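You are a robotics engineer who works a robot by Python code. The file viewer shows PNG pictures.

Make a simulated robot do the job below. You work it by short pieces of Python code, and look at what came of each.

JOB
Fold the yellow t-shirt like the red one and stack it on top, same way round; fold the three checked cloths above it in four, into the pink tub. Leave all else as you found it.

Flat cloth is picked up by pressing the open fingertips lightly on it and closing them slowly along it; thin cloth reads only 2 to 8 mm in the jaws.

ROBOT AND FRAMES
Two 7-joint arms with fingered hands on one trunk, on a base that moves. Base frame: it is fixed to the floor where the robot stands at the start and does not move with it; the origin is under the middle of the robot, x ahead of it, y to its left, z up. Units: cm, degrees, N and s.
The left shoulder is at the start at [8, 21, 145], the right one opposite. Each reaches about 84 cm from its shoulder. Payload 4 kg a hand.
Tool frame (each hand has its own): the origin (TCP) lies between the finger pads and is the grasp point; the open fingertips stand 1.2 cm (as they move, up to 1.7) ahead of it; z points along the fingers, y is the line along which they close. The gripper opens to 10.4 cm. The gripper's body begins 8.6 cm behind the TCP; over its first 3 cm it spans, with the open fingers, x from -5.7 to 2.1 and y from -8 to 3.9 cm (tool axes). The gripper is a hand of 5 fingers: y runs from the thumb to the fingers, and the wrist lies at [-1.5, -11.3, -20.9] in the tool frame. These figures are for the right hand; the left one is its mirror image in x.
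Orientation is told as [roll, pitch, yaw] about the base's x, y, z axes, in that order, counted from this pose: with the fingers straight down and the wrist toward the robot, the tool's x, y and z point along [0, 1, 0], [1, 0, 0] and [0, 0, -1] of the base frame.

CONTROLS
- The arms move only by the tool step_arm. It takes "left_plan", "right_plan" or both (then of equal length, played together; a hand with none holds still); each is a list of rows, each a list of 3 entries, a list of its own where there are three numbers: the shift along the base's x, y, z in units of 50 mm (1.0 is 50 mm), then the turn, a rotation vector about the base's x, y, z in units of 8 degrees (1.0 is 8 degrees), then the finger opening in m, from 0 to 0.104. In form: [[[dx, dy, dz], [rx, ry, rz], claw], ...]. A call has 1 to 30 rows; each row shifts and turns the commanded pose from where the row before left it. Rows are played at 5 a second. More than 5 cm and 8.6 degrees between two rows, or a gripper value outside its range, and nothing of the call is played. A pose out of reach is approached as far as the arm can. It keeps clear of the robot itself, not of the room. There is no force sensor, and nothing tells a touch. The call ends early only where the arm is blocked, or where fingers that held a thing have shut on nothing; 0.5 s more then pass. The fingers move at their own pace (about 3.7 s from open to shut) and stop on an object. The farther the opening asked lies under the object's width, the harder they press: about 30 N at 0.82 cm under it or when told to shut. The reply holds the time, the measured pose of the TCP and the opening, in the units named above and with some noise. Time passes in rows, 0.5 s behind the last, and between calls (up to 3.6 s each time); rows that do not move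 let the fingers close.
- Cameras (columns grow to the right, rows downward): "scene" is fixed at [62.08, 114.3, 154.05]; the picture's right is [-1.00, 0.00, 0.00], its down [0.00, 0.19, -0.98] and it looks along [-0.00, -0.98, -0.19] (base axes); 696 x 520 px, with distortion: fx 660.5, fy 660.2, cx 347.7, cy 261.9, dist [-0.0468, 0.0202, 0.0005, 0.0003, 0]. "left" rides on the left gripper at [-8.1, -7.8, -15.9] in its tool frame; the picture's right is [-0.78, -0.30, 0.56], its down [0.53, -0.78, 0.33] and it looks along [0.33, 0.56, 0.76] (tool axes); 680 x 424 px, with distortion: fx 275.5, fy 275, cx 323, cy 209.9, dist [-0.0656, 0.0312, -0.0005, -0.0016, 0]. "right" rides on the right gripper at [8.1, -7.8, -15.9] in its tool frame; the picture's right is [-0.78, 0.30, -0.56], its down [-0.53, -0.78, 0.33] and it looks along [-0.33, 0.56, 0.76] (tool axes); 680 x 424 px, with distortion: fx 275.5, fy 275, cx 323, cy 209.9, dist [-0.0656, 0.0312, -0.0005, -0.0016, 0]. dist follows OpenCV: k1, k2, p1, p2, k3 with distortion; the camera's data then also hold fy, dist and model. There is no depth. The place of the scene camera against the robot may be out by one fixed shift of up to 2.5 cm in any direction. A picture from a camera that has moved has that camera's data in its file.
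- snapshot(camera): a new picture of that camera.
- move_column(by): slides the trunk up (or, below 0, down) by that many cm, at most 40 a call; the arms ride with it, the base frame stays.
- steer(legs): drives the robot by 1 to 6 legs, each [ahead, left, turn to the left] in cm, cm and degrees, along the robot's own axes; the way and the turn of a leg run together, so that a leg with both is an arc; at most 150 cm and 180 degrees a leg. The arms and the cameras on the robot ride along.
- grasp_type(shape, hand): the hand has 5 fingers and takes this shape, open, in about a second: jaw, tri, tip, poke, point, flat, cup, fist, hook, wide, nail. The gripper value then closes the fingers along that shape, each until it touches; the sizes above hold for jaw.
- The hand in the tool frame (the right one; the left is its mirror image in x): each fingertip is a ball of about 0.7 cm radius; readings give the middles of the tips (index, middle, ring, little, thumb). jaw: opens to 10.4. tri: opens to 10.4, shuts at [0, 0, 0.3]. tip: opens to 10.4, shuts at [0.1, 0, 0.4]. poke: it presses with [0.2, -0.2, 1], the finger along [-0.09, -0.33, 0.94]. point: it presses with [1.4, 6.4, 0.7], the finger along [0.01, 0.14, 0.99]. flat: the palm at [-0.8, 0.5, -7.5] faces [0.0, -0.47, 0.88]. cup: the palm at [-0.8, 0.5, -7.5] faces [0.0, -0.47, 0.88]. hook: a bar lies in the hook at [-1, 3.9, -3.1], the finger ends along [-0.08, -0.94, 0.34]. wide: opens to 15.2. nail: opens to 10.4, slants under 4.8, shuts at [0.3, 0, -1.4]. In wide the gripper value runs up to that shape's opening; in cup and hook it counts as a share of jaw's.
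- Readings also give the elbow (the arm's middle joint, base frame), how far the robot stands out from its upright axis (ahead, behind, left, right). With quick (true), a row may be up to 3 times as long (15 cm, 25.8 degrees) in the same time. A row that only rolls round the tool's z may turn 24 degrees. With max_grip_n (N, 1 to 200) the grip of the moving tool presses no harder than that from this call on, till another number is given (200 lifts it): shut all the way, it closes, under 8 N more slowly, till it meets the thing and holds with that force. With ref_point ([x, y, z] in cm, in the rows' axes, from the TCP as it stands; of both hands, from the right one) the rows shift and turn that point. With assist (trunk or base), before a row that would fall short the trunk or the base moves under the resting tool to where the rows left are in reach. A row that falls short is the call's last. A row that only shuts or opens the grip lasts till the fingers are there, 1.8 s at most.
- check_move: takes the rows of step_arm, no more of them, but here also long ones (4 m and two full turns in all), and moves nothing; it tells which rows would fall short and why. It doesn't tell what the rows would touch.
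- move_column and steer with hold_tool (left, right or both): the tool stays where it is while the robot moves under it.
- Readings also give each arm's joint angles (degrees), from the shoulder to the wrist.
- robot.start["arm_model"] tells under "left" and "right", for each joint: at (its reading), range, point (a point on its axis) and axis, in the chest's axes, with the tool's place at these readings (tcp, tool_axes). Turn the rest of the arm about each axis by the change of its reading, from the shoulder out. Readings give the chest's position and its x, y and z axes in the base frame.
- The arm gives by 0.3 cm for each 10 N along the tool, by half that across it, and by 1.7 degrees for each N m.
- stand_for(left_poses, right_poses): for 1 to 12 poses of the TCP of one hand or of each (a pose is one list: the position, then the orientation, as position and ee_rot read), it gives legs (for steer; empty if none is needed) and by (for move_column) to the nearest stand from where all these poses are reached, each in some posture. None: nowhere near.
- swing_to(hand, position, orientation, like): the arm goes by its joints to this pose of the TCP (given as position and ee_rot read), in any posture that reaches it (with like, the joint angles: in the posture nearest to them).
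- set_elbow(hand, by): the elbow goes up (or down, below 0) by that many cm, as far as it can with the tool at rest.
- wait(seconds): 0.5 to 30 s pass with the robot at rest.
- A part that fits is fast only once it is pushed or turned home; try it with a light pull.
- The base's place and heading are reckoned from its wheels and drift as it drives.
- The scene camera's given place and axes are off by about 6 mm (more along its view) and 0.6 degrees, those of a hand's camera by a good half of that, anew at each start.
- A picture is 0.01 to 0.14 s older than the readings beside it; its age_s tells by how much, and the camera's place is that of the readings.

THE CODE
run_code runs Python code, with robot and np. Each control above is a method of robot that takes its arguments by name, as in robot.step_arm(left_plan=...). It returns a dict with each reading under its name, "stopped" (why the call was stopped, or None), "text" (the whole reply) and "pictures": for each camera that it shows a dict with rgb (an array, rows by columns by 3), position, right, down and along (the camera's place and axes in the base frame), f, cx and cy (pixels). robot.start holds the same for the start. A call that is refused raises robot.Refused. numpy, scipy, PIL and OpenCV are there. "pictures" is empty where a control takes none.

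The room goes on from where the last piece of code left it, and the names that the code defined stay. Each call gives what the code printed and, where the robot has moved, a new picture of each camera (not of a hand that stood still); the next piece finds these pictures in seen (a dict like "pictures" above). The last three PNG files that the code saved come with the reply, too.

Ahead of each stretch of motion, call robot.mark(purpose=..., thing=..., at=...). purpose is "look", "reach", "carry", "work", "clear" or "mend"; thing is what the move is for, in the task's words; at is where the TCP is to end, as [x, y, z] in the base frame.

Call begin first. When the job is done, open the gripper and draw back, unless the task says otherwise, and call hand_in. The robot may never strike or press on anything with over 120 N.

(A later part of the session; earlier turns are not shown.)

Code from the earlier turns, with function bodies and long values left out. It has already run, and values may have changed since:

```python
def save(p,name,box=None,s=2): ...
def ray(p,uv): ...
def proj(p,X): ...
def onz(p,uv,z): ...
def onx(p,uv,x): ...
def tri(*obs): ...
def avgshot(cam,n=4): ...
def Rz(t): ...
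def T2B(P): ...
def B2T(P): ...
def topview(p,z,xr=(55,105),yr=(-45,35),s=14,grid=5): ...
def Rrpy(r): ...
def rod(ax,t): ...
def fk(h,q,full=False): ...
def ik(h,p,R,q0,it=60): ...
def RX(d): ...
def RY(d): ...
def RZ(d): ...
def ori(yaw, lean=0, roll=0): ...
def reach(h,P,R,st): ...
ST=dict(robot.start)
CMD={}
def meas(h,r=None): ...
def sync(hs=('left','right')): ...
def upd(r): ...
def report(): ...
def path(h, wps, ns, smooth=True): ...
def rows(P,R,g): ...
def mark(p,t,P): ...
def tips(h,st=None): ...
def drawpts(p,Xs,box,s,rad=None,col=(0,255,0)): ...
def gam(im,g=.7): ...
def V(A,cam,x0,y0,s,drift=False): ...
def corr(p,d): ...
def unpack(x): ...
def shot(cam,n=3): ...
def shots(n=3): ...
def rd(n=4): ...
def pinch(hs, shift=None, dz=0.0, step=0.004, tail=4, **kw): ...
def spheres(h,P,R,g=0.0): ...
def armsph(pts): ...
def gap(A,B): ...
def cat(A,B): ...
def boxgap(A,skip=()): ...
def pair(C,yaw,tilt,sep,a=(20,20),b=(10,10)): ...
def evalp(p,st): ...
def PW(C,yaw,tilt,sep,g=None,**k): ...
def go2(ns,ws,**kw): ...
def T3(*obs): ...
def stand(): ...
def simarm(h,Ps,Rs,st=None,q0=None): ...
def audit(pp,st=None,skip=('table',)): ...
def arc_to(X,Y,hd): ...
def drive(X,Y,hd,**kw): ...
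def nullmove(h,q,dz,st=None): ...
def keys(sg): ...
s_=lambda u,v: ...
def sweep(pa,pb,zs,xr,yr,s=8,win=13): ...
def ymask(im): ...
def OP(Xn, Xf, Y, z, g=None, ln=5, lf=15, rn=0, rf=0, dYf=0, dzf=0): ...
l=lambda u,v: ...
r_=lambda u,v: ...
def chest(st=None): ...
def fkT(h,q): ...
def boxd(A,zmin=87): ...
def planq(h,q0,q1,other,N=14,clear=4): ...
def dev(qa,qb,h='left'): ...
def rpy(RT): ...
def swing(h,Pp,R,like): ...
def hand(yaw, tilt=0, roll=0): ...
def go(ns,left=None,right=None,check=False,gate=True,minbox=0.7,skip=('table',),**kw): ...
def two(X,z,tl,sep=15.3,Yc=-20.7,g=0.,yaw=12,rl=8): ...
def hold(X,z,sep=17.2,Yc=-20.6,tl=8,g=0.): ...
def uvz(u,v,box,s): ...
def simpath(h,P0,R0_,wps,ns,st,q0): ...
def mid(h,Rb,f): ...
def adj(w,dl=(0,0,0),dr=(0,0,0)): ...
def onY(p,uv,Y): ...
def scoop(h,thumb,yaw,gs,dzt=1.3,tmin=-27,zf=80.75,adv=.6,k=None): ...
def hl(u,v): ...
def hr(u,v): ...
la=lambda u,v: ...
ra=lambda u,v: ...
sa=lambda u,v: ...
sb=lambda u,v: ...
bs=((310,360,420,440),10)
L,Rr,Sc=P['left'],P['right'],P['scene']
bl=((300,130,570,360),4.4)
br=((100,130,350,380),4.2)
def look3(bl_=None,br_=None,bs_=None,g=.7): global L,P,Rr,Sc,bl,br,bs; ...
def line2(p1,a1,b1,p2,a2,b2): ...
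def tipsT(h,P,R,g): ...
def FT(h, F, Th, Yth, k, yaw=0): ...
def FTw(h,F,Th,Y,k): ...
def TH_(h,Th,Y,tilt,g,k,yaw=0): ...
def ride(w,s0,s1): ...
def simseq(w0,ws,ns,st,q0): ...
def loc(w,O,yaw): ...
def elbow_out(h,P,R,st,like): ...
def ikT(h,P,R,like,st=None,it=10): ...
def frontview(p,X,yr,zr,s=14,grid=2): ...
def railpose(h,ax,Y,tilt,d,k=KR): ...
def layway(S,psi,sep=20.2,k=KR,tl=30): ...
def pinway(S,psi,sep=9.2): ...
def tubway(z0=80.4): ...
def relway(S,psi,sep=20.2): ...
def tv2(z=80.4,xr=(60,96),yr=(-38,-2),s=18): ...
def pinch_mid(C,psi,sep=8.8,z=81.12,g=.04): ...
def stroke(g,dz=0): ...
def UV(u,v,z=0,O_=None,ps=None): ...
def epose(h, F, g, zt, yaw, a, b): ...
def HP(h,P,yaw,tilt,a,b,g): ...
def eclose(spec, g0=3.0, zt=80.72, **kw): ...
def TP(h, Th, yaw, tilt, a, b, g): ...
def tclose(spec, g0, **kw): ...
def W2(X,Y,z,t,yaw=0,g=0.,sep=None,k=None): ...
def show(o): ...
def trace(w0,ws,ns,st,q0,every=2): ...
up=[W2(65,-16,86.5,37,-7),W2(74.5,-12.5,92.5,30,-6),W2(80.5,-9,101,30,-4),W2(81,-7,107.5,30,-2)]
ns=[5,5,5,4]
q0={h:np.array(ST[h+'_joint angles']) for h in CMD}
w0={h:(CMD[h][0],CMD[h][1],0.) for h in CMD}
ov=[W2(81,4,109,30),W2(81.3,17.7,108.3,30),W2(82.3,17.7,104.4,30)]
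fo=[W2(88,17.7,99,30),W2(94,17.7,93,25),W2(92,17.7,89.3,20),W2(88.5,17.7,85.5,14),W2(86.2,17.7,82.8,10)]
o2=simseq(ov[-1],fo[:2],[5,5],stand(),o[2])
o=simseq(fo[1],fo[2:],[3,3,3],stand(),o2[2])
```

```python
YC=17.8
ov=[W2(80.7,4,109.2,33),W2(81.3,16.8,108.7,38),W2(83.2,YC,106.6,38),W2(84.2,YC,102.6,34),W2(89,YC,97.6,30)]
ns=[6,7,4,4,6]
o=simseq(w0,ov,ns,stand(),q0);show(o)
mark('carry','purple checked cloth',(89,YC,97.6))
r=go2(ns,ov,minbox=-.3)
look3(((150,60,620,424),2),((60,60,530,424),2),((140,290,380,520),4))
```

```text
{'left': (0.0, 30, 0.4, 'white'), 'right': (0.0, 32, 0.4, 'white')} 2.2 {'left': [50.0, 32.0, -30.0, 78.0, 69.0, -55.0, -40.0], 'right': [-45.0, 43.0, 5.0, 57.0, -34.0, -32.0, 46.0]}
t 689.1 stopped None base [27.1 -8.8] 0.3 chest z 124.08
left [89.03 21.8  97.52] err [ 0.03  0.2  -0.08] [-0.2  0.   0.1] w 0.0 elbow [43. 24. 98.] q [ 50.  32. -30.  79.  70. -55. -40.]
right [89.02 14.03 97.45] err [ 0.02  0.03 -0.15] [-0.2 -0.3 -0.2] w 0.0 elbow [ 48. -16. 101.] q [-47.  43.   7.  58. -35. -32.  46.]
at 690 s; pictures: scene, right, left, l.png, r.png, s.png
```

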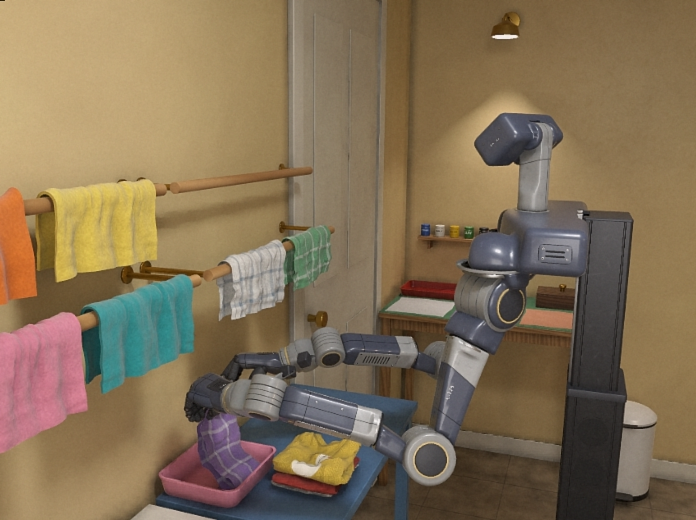

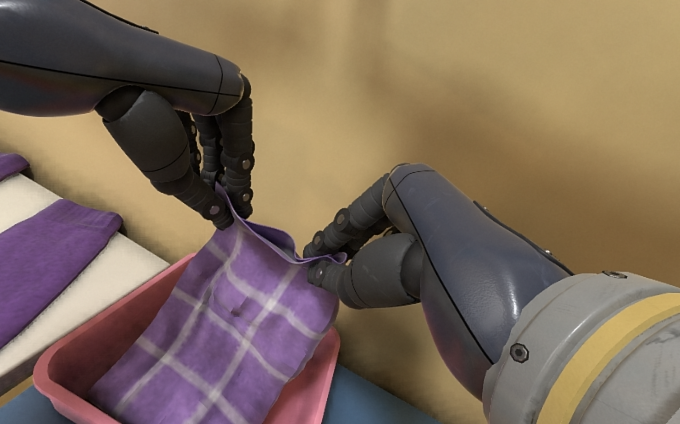

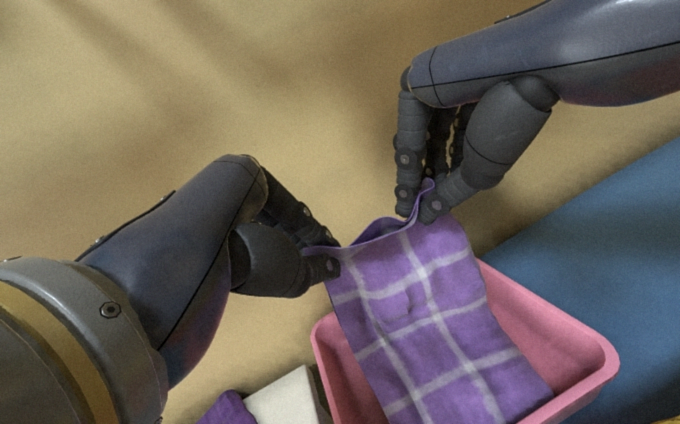

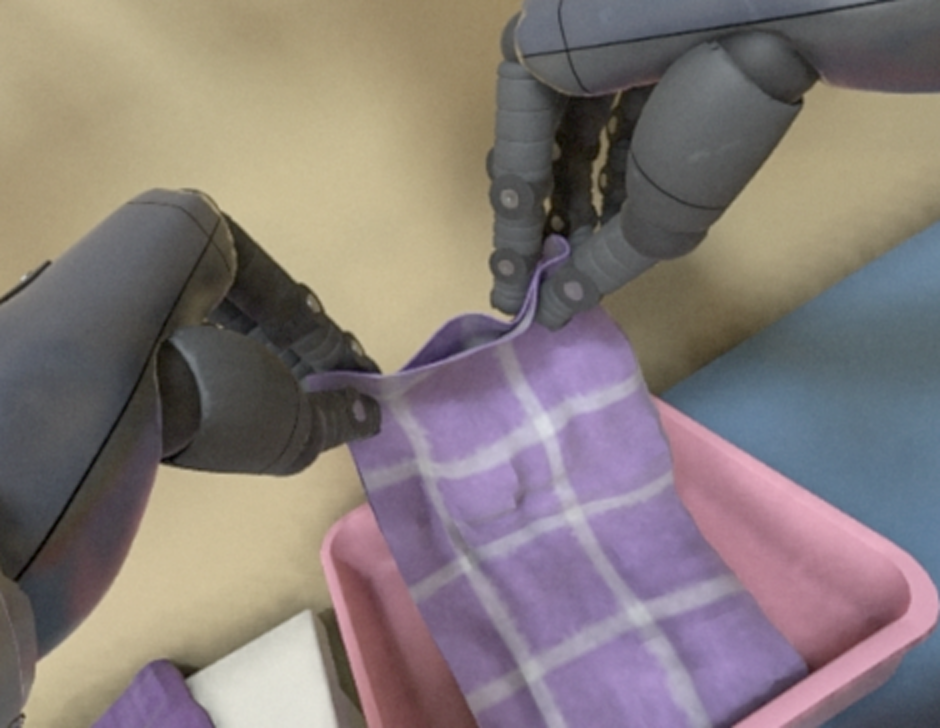

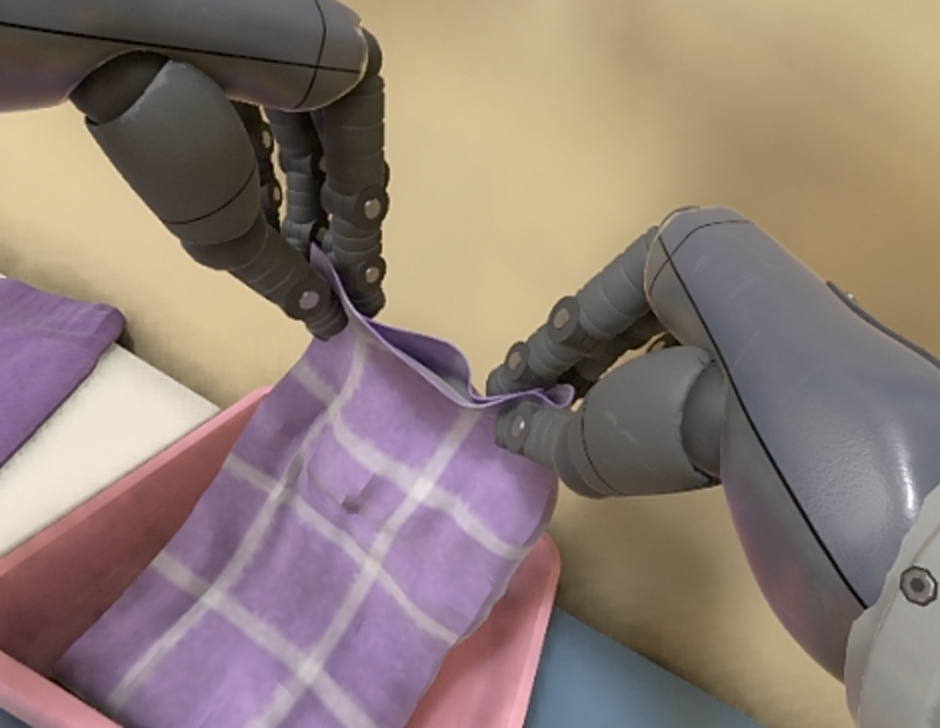

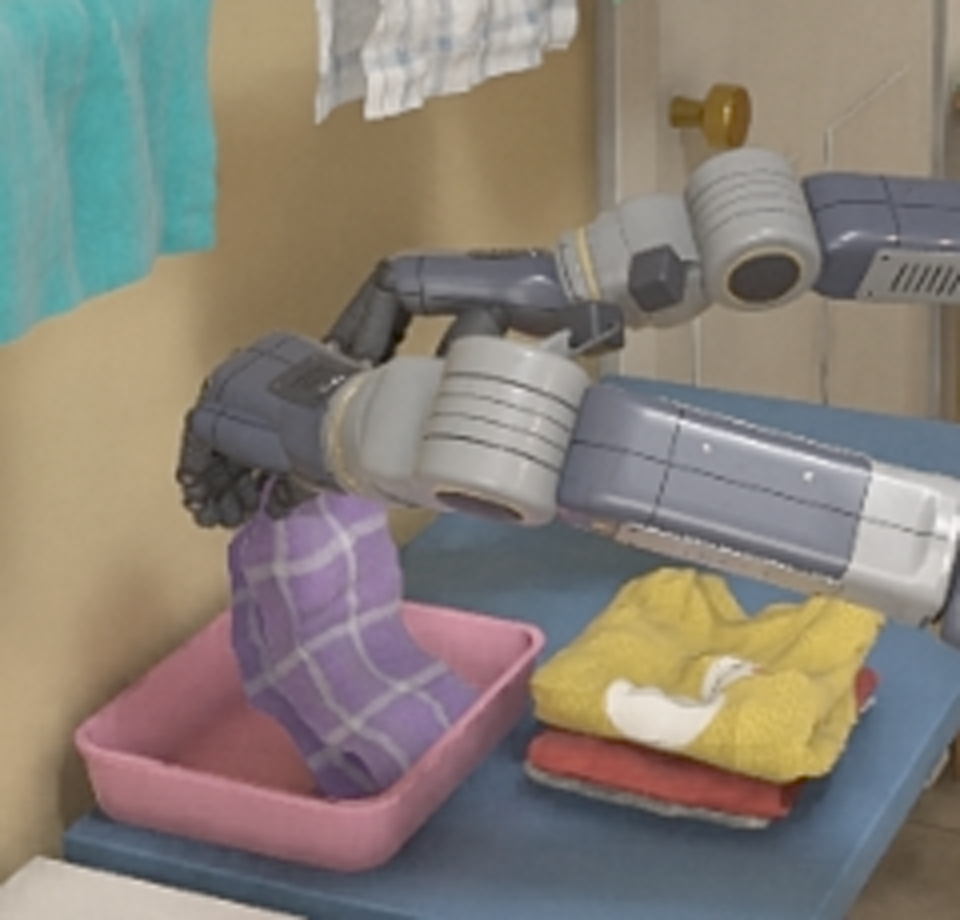

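```python
Sc=shot('scene',8)
save(gam(Sc['rgb'],.7),'s.png',(180,420,280,510),10)
save(gam(Rr['rgb'],.6),'r.png',(30,290,250,424),5)
print(T3((L,(150+532/2,60+668/2)),(Rr,(60+210/2,60+598/2))),T3((L,(150+642/2,60+615/2)),(Rr,(60+308/2,60+670/2))))
print(T3((L,(150+467/2,60+565/2)),(Rr,(60+283/2,60+495/2))),T3((L,(150+567/2,60+512/2)),(Rr,(60+372/2,60+567/2))))
print(T3((Rr,(60+55/2,60+665/2)),(Sc,(140+330/4,290+795/4))))
```

```text
(array([84.7, 20.9, 85.4]), [0.03, 0.03]) (array([84.5, 16.2, 85. ]), [0.06, 0.06])
(array([88.4, 21.1, 87.7]), [0.07, 0.07]) (array([88.3, 16.2, 87.1]), [0.08, 0.08])
(array([83.2, 24.7, 82.6]), [1.52, 1.52])
at 690 s; pictures: s.png, r.png
```

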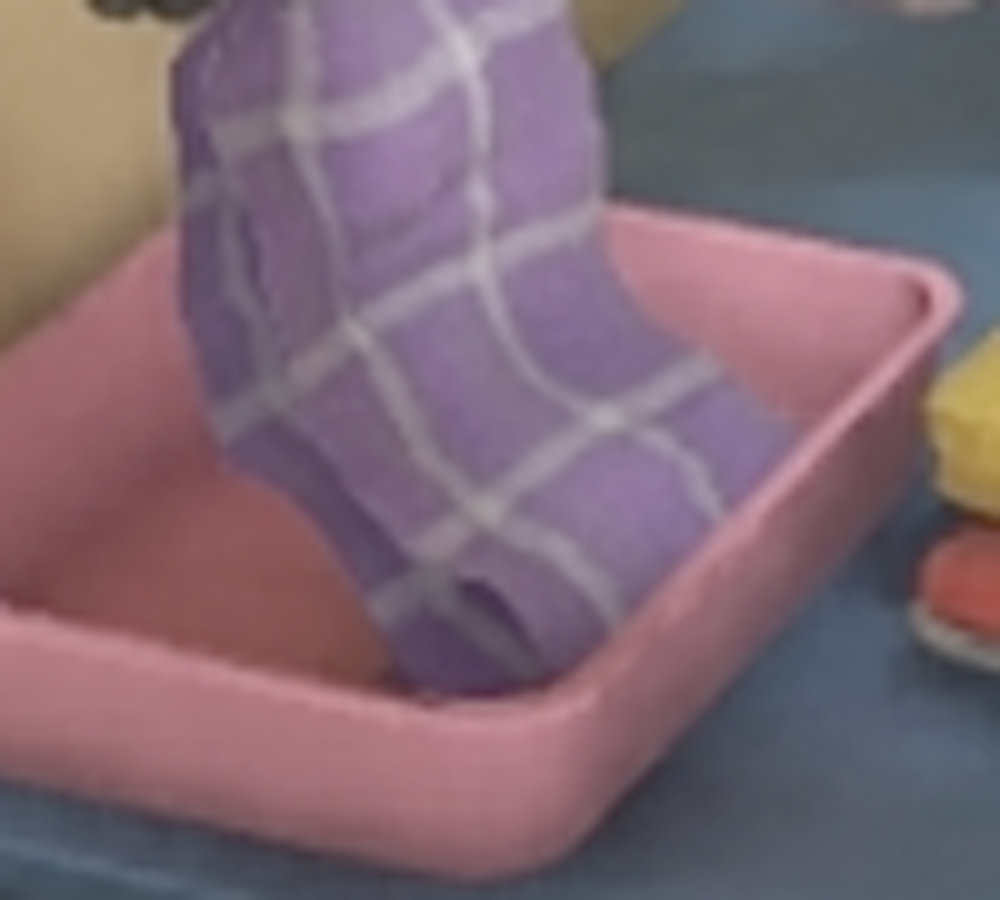

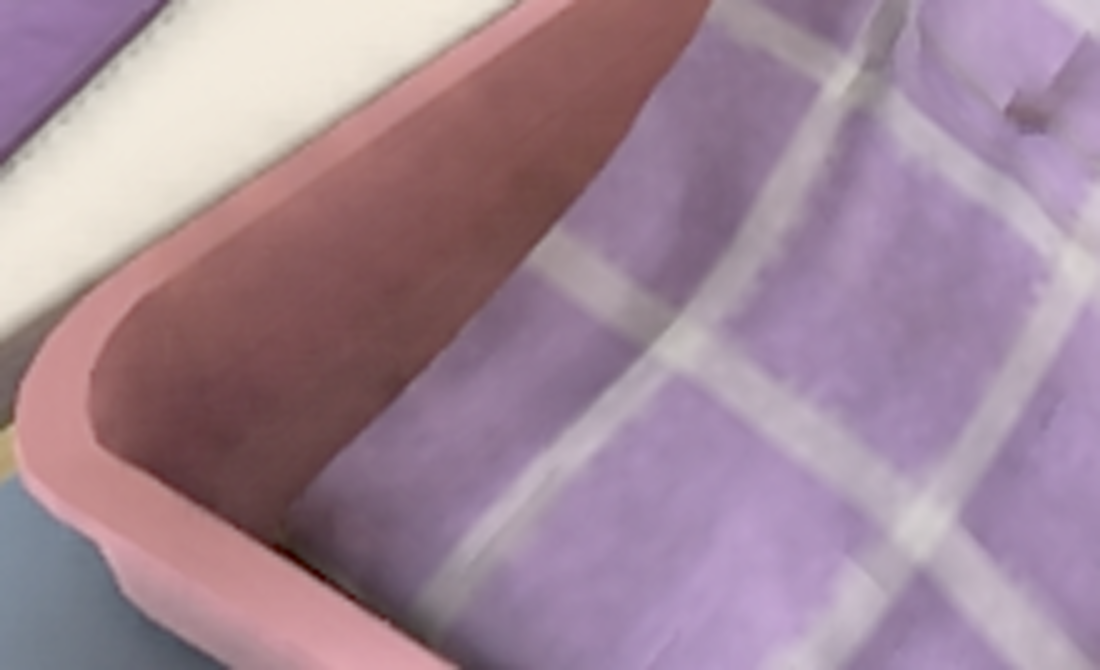

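```python
ws=[W2(91.5,YC,99.8,31),W2(94,YC,100,30)]
mark('work','purple checked cloth',(94,YC,100))
r=go2([3,3],ws)
look3(((250,160,640,424),2.4),((20,160,400,424),2.4),((160,370,300,510),7))
```

```text
t 691.7 stopped None base [27.1 -8.8] 0.3 chest z 124.08
left [94.02 21.69 99.96] err [ 0.02  0.09 -0.04] [-0.1  0.1 -0.2] w 0.0 elbow [ 48.  26. 100.] q [ 44.  41. -29.  69.  71. -52. -38.]
right [94.05 13.98 99.91] err [ 0.05 -0.02 -0.09] [-0.3 -0.2 -0.2] w 0.0 elbow [ 52. -15. 104.] q [-42.  52.   6.  47. -31. -29.  41.]
at 692 s; pictures: scene, right, left, l.png, r.png, s.png
```

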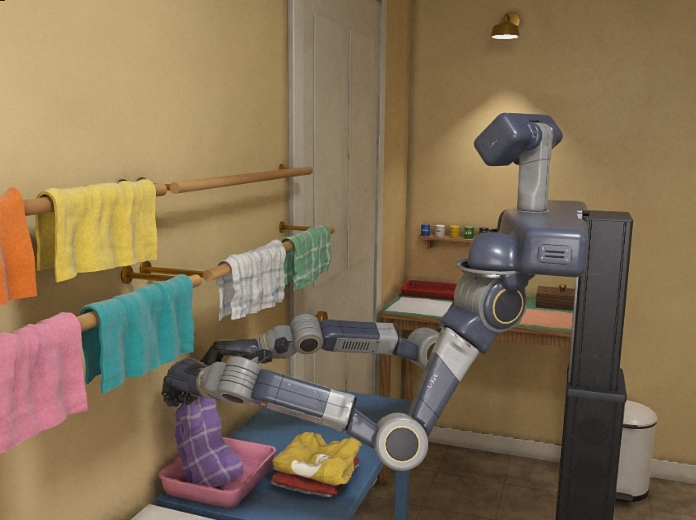

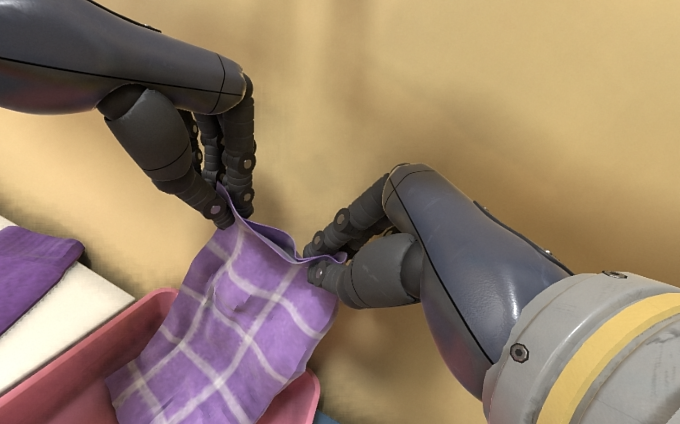

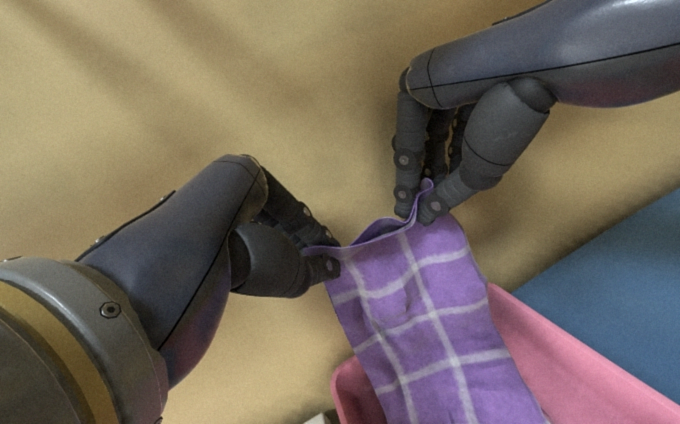

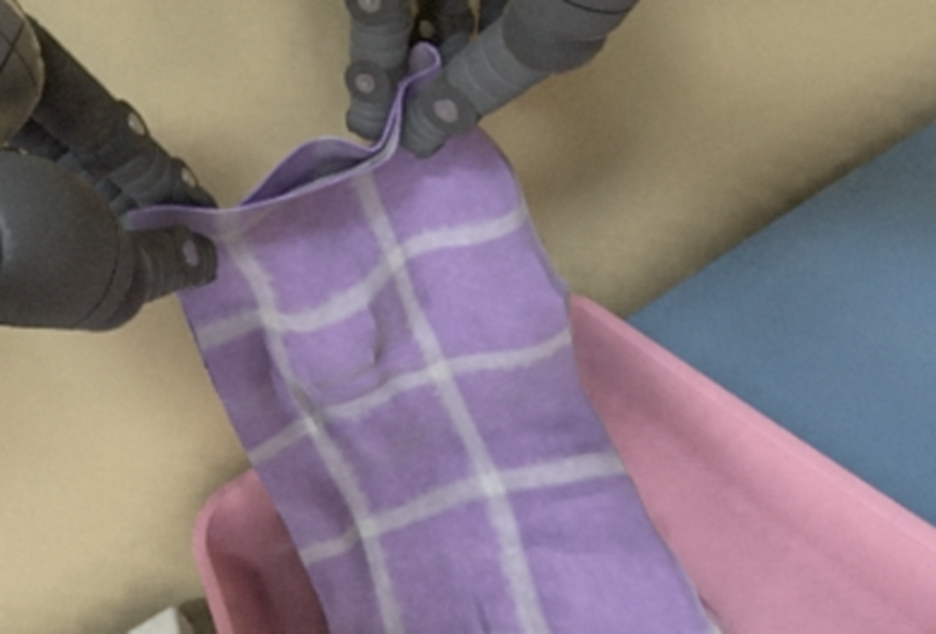

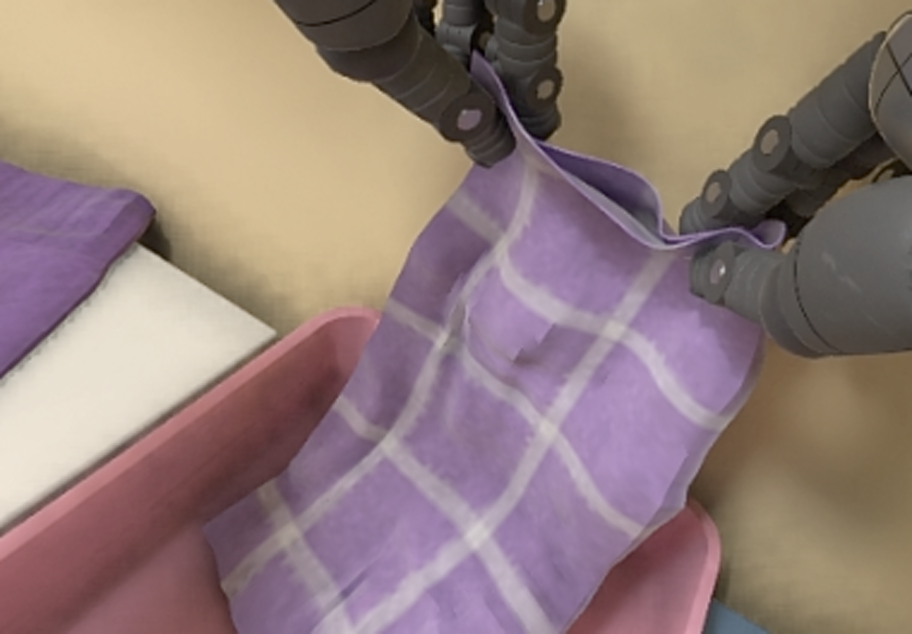

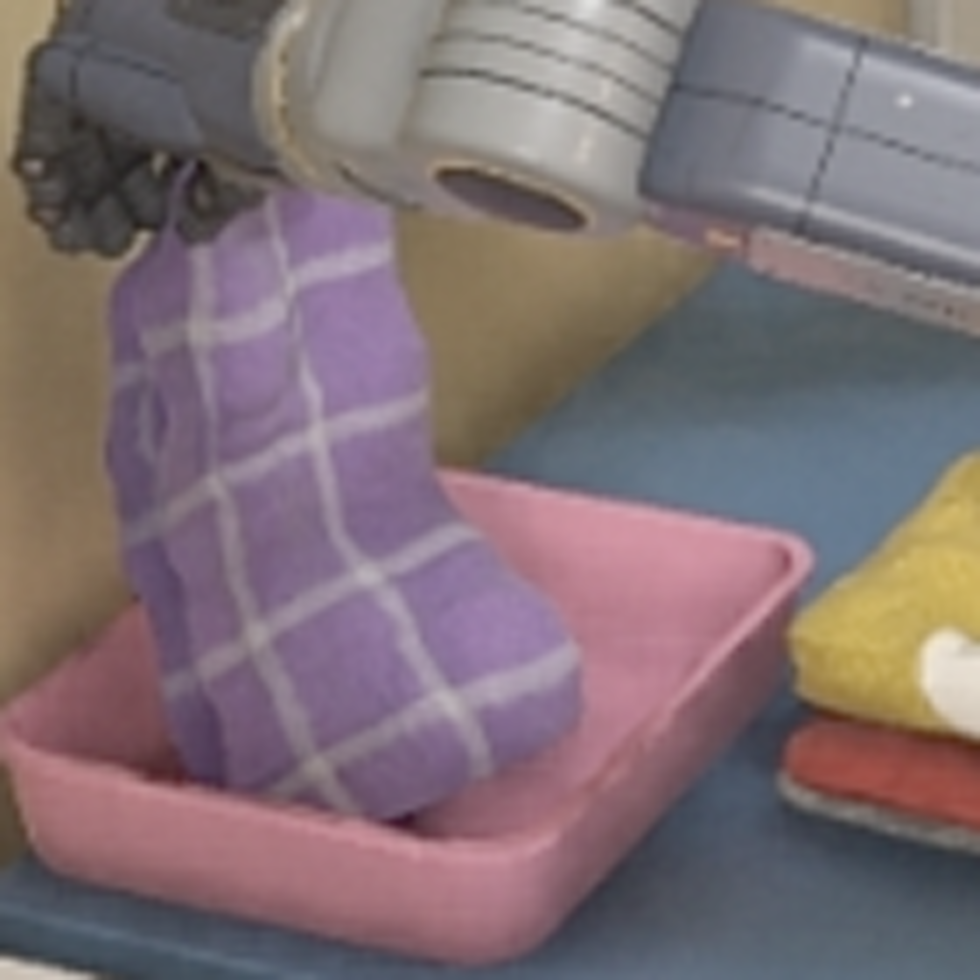

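```python
def zp(box,x,y): return (box[0][0]+x/box[1],box[0][1]+y/box[1])
Sc=shot('scene',8)
print(T3((L,zp(bl,367,527)),(Rr,zp(br,388,442))),T3((L,zp(bl,492,484)),(Rr,zp(br,478,535))))
print('scene check',T3((L,zp(bl,367,527)),(Sc,zp(bs,257,637))),T3((L,zp(bl,492,484)),(Sc,zp(bs,368,575))))
print('last stripe',T3((Rr,zp(br,285,533)),(Sc,zp(bs,315,768))),T3((Rr,zp(br,338,622)),(Sc,zp(bs,445,700))))
print('tip',T3((Rr,zp(br,222,585)),(Sc,zp(bs,352,815))))
print(B2T(onz(Rr,zp(br,205,530),80.6)) if True else 0)
for px in [(570,730),(570,660),(485,775),(405,820)]:
    print(px,[B2T(onz(Sc,zp(bs,*px),z)).round(1).tolist() for z in (80.6,82,83)])
save(gam(Sc['rgb'],.7),'s.png',(180,440,260,500),13)
```

```text
(array([92.2, 21.1, 86.2]), [0.07, 0.07]) (array([91.5, 16.5, 85.7]), [0.06, 0.06])
scene check (array([92.7, 21.2, 85.6]), [0.2, 0.2]) (array([91.7, 16.5, 85.6]), [0.24, 0.24])
last stripe (array([90. , 22.6, 82.7]), [0.17, 0.17]) (array([88.1, 18.9, 83.5]), [0.12, 0.12])
tip (array([88.3, 23.2, 81.8]), [0.25, 0.25])
[89.53024078 25.42063655 80.6       ]
(570, 730) [[86.2, 14.6, 80.6], [84.9, 16.8, 82.0], [84.0, 18.4, 83.0]]
(570, 660) [[88.3, 10.7, 80.6], [87.0, 13.0, 82.0], [86.1, 14.6, 83.0]]
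(485, 775) [[87.2, 17.9, 80.6], [86.0, 20.0, 82.0], [85.0, 21.6, 83.0]]
(405, 820) [[88.1, 21.0, 80.6], [86.8, 23.1, 82.0], [85.9, 24.6, 83.0]]
at 692 s; pictures: s.png
```

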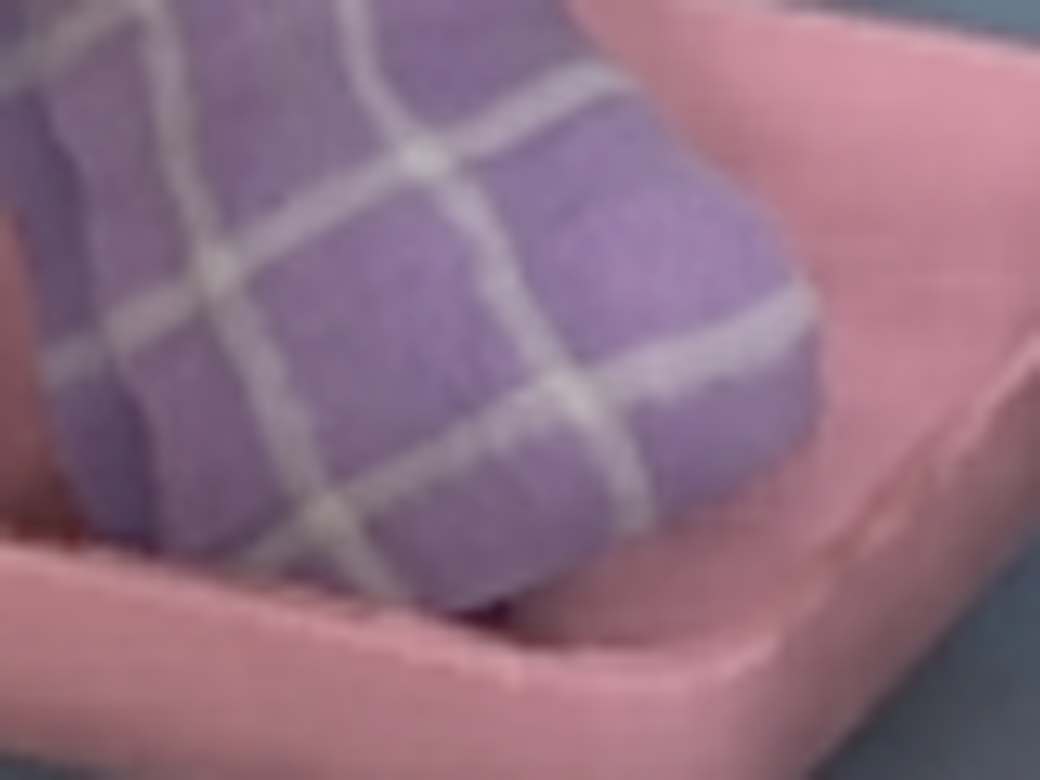

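```python
q0={h:np.array(ST[h+'_joint angles']) for h in CMD};w0={h:(CMD[h][0],CMD[h][1],0.) for h in CMD}
a1=[W2(93.3,YC-.3,104.6,44)]
a2=[W2(91.5,YC-.3,101.5,42),W2(87.5,YC-.3,97.3,38),W2(84.5,YC-.3,92.5,30)]
a3=[W2(86.5,YC-.3,88.3,24),W2(90,YC-.3,85.3,22),W2(92.7,YC-.3,83.2,22)]
o=simseq(w0,a1,[5],stand(),q0);show(o)
o=simseq(a1[-1],a2,[3,4,4],stand(),o[2]);show(o)
o=simseq(a2[-1],a3,[3,3,3],stand(),o[2]);show(o)
```

```text
{'left': (0.0, 63, 1.3, 'teal'), 'right': (0.0, 44, 1.3, 'white')} 2.2 {'left': [44.0, 36.0, -26.0, 75.0, 80.0, -47.0, -51.0], 'right': [-44.0, 47.0, 7.0, 54.0, -48.0, -22.0, 50.0]}
{'left': (0.0, 54, 1.4, 'teal'), 'right': (0.0, 52, 1.3, 'white')} 2.2 {'left': [53.0, 21.0, -27.0, 82.0, 70.0, -58.0, -50.0], 'right': [-51.0, 34.0, 9.0, 61.0, -44.0, -30.0, 55.0]}
{'left': (0.0, 45, -0.1, 'tub'), 'right': (0.0, 11, -0.1, 'tub')} 2.2 {'left': [38.0, 36.0, -26.0, 47.0, 79.0, -46.0, -60.0], 'right': [-39.0, 55.0, 7.0, 13.0, -76.0, -11.0, 93.0]}
at 692 s; pictures: none, as the robot has not moved
```

```python
mark('mend','purple checked cloth',(93.3,YC,104.6))
r=go2([5],a1)
look3(((250,160,640,424),2.4),((20,160,400,424),2.4),((150,370,290,510),7))
```

```text
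t 693.3 stopped None base [27.1 -8.8] 0.3 chest z 124.09
left [ 93.38  21.43 104.59] err [ 0.08  0.13 -0.01] [-0.2  0.1 -0. ] w 0.0 elbow [46. 24. 99.] q [ 45.  36. -27.  76.  80. -47. -50.]
right [ 93.35  13.68 104.5 ] err [ 0.05 -0.02 -0.1 ] [-0.1 -0.1 -0.2] w 0.0 elbow [ 50. -15. 102.] q [-44.  47.   7.  55. -49. -22.  51.]
at 695 s; pictures: scene, right, left, l.png, r.png, s.png
```

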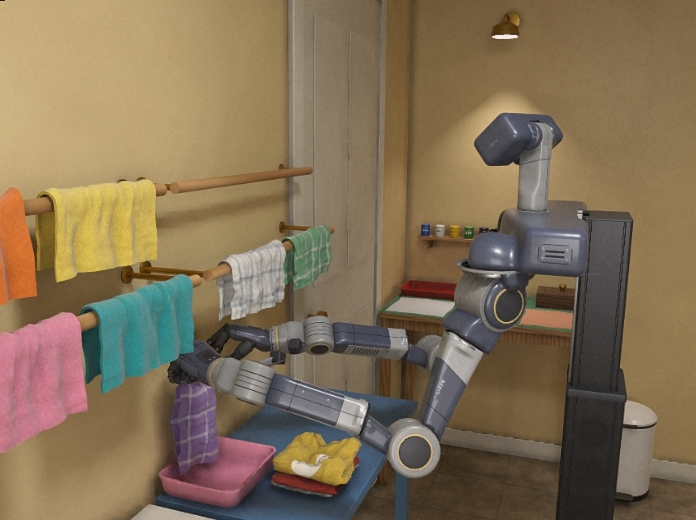

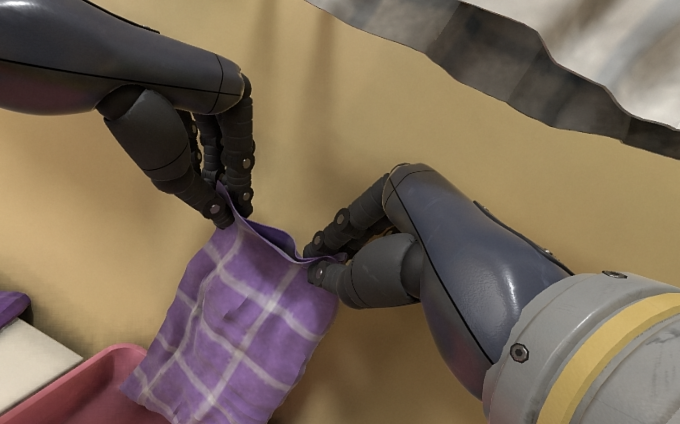

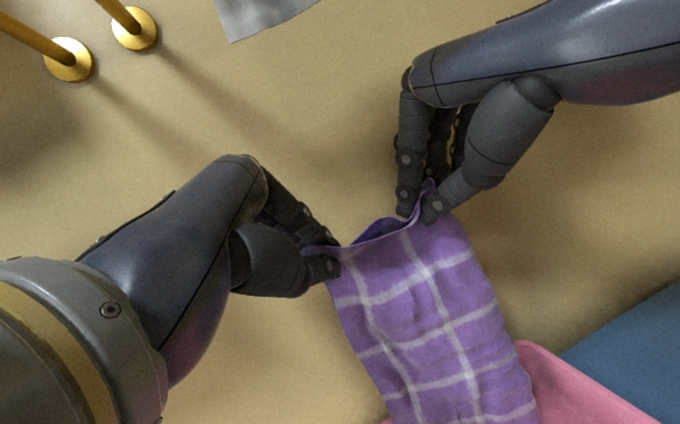

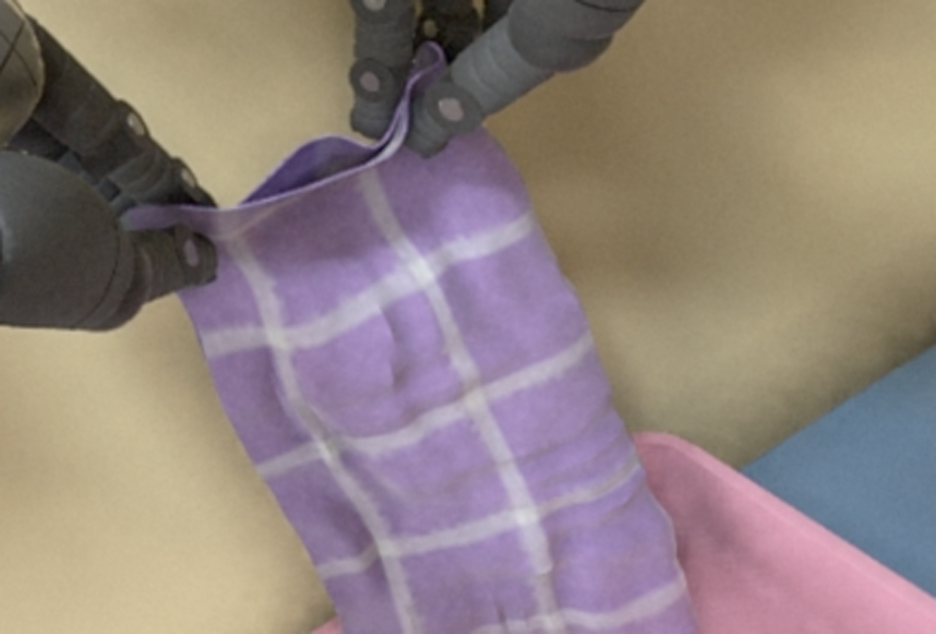

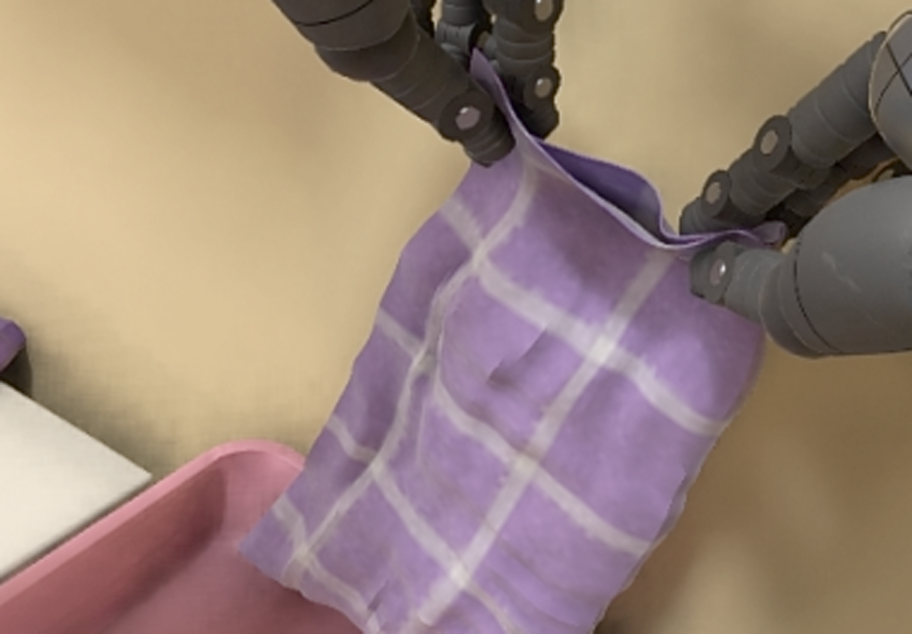

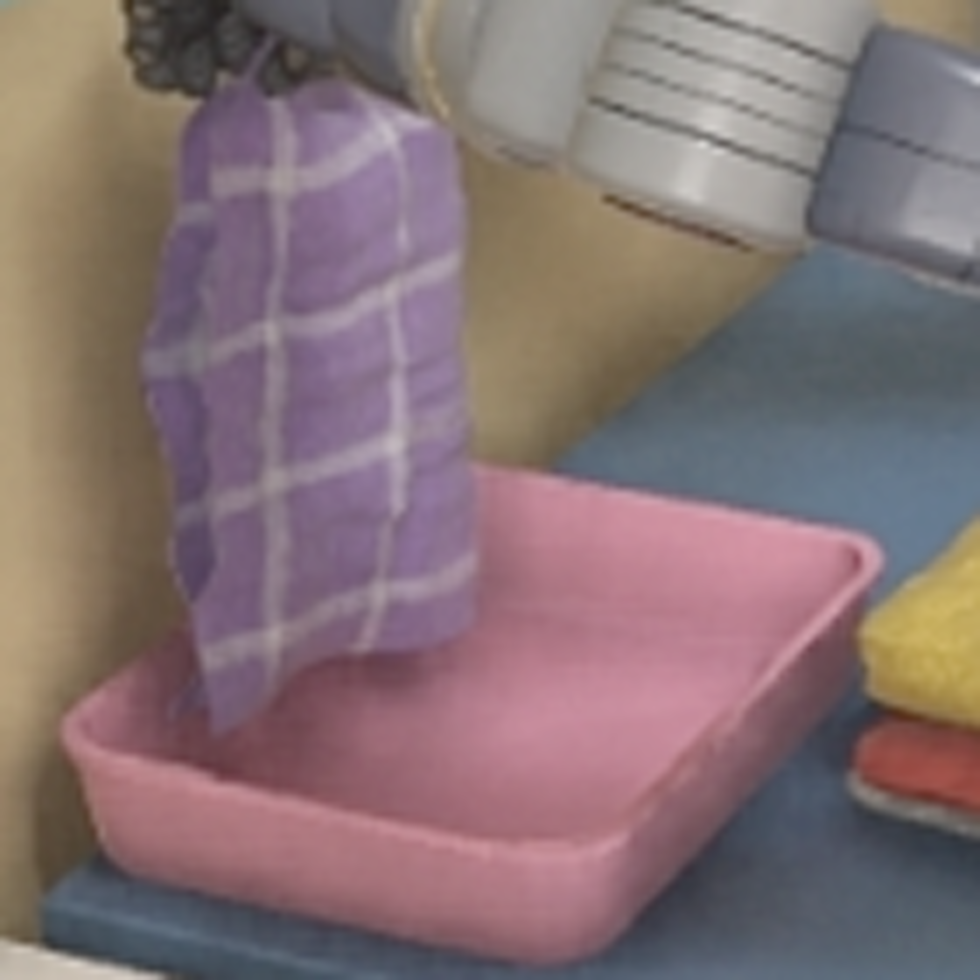

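```python
dl=(0,0,-.8);Yc=17.4
a2=[adj(W2(93.8,Yc,103.9,44),dl),adj(W2(90.8,Yc,102.5,42),dl),adj(W2(87.5,Yc,99.3,38),dl),adj(W2(85.3,Yc,95.5,34),dl)]
mark('work','purple checked cloth',(85.3,Yc,95.5))
r=go2([2,3,4,4],a2)
look3(((250,160,640,424),2.4),((20,160,400,424),2.4),((150,380,290,515),7))
```

```text
t 697.6 stopped None base [27.1 -8.8] 0.3 chest z 124.09
left [85.33 21.29 94.66] err [ 0.03  0.09 -0.04] [-0.3 -0.2 -0.1] w 0.0 elbow [40. 20. 96.] q [ 53.  21. -27.  83.  73. -56. -52.]
right [85.3  13.53 95.49] err [-0.   -0.07 -0.01] [ 0.  -0.2 -0.2] w 0.0 elbow [ 45. -18.  98.] q [-51.  34.   8.  64. -46. -30.  55.]
at 698 s; pictures: scene, right, left, l.png, r.png, s.png
```

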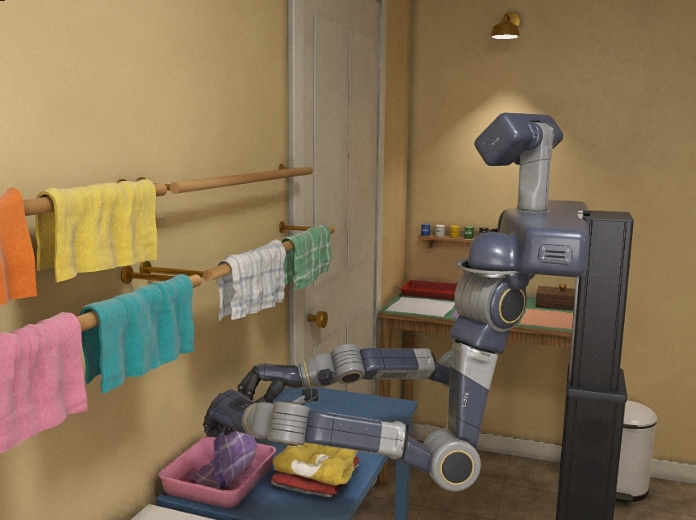

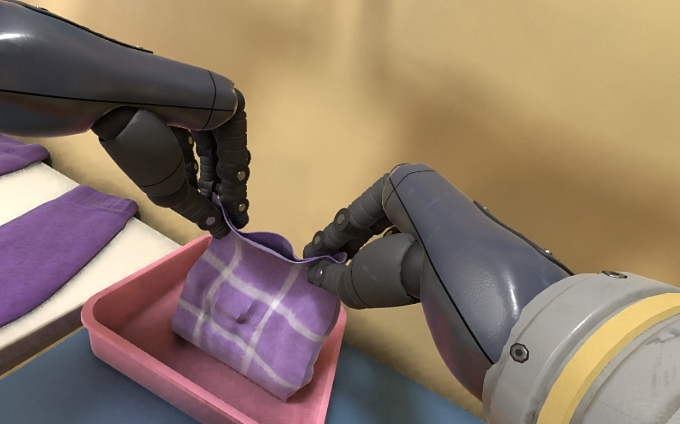

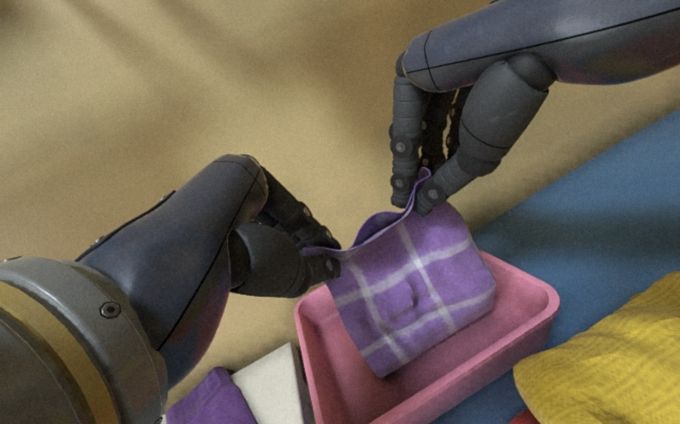

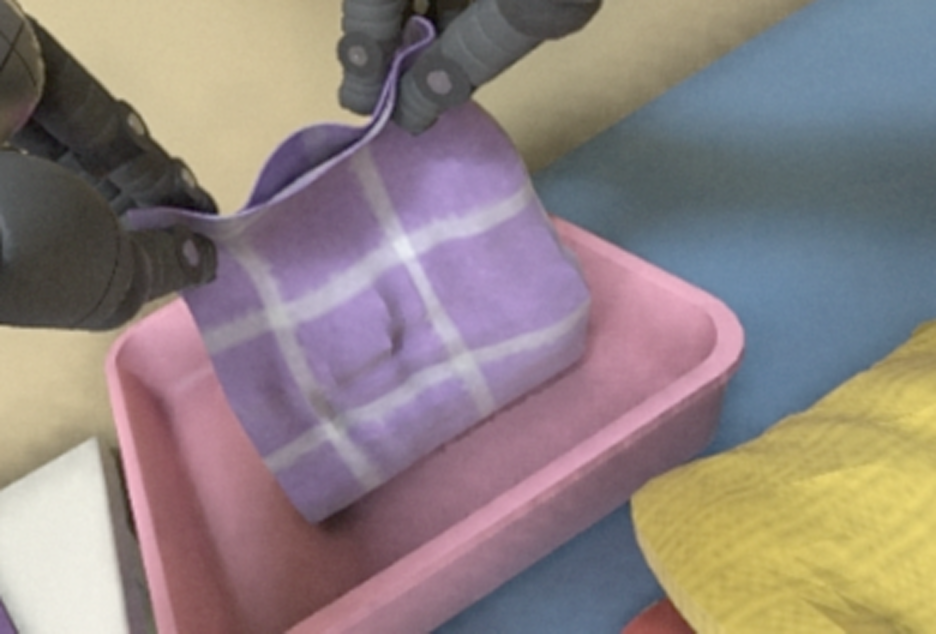

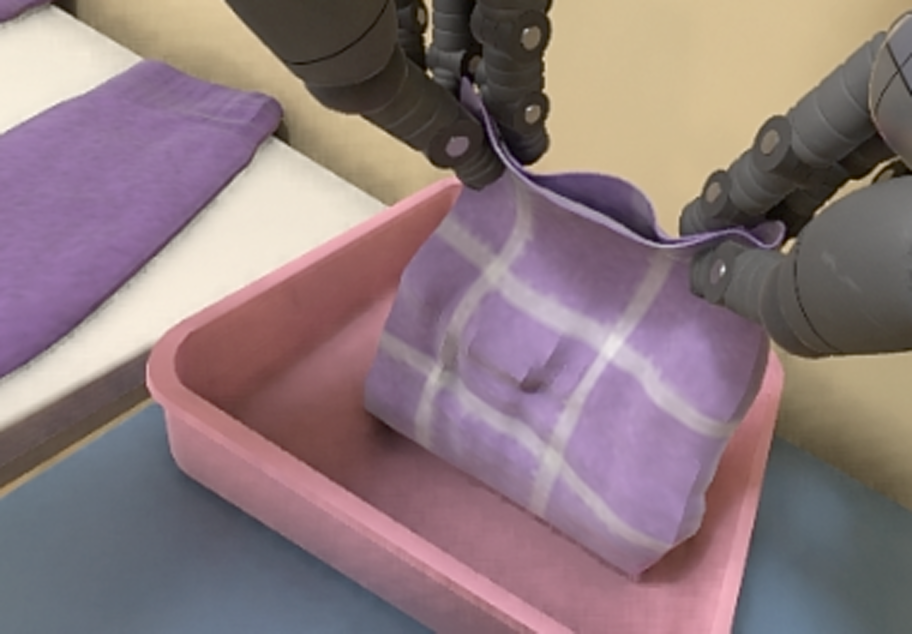

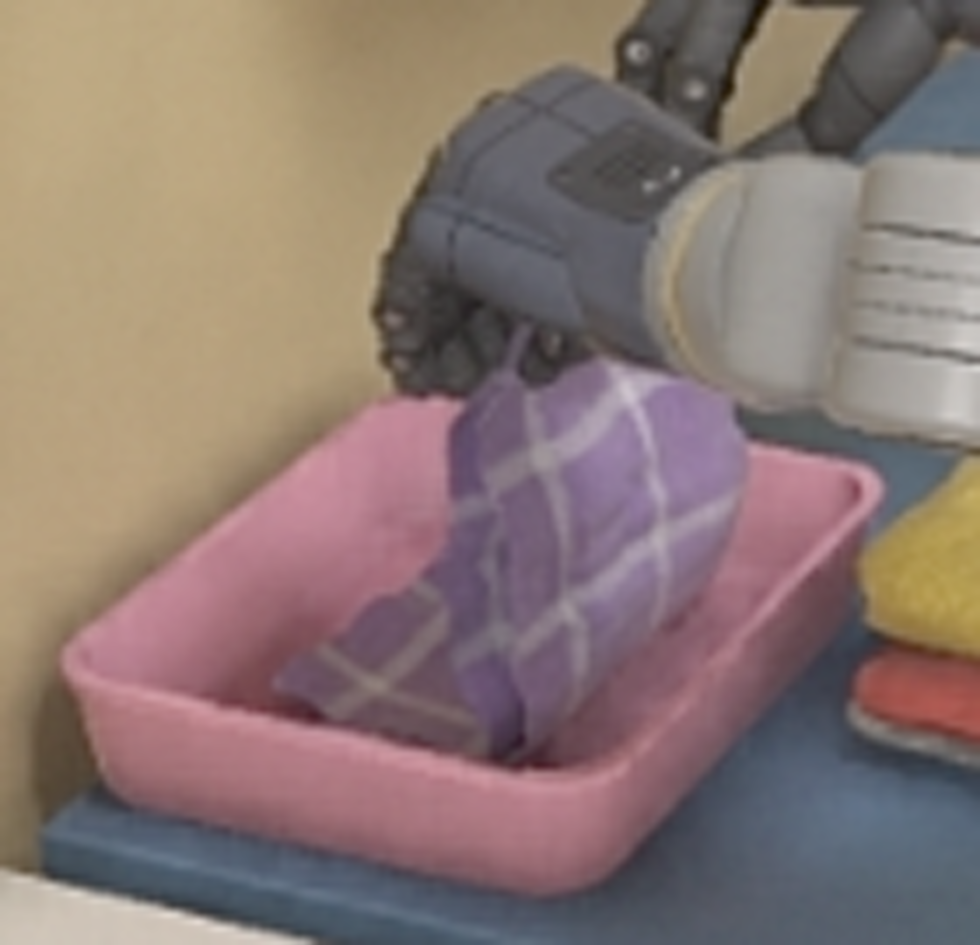

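```python
for px in [(275,685),(320,635),(370,600),(420,575),(378,685),(500,760)]:
    print(px,[B2T(onz(Sc,zp(bs,*px),z)).round(1).tolist() for z in (80.9,81.5,82.2)])
print('mid stripe',T3((L,zp(bl,268,463)),(Rr,zp(br,380,340))),T3((L,zp(bl,332,427)),(Rr,zp(br,440,378))),T3((L,zp(bl,467,362)),(Rr,zp(br,555,455))),T3((L,zp(bl,583,318)),(Rr,zp(br,668,548))))
print('belly',T3((L,zp(bl,313,520)),(Rr,zp(br,367,410))),T3((L,zp(bl,583,358)),(Rr,zp(br,638,575))))
print('scene chk',T3((L,zp(bl,332,427)),(Sc,zp(bs,567,607))))
```

```text
(275, 685) [[95.5, 20.5, 80.9], [94.8, 21.4, 81.5], [94.1, 22.4, 82.2]]
(320, 635) [[95.8, 17.4, 80.9], [95.2, 18.3, 81.5], [94.5, 19.4, 82.2]]
(370, 600) [[95.6, 14.9, 80.9], [95.0, 15.8, 81.5], [94.3, 16.9, 82.2]]
(420, 575) [[95.0, 12.9, 80.9], [94.4, 13.9, 81.5], [93.7, 15.0, 82.2]]
(378, 685) [[92.5, 19.3, 80.9], [92.0, 20.2, 81.5], [91.3, 21.3, 82.2]]
(500, 760) [[86.9, 21.7, 80.9], [86.3, 22.6, 81.5], [85.7, 23.6, 82.2]]
mid stripe (array([84.9, 22.5, 85.4]), [0.04, 0.04]) (array([85.1, 20. , 85.1]), [0.02, 0.02]) (array([84.3, 15.1, 85.5]), [0.14, 0.14]) (array([85.4,  9.9, 83.2]), [0.18, 0.18])
belly (array([85.1, 22.3, 81.7]), [0.02, 0.02]) (array([85.6, 10.2, 81.1]), [0.1, 0.1])
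scene chk (array([85.3, 20. , 85.2]), [0.16, 0.16])
at 698 s; pictures: none, as the robot has not moved
```

```python
Yc=17.2;K3=dict(a=(14,14),b=(19,19))
a3=[adj(W2(85,Yc,92,28),(0,0,-.5)),adj(W2(87.8,Yc,88.8,22,k=K3),(-.2,0,-.3)),adj(W2(91.5,Yc,85.6,19,k=K3),(-.3,0,0))]
q0={h:np.array(ST[h+'_joint angles']) for h in CMD};w0={h:(CMD[h][0],CMD[h][1],0.) for h in CMD}
show(simseq(w0,a3,[4,4,4],stand(),q0))
mark('work','purple checked cloth',(91.5,Yc,85.6))
r=go2([4,4,4],a3,minbox=-.3)
look3(((250,130,600,400),2.6),((70,130,420,400),2.6),((150,400,290,515),7))
```

```text
{'left': (0.0, 54, 2.6, 'tub'), 'right': (0.0, 26, 2.6, 'tub')} 1.6 {'left': [41.0, 35.0, -30.0, 57.0, 69.0, -50.0, -51.0], 'right': [-41.0, 50.0, 7.0, 28.0, -33.0, -20.0, 46.0]}
t 700.9 stopped None base [27.1 -8.8] 0.3 chest z 124.06
left [91.29 21.12 85.6 ] err [0.09 0.12 0.  ] [-0.2 -0.3  0.1] w 0.0 elbow [46. 24. 98.] q [ 43.  35. -31.  58.  70. -50. -51.]
right [91.58 13.37 85.57] err [ 0.08 -0.03 -0.03] [-0.1 -0.1 -0. ] w 0.0 elbow [ 51. -16. 103.] q [-41.  50.   7.  30. -33. -20.  45.]
at 701 s; pictures: scene, right, left, l.png, r.png, s.png
```

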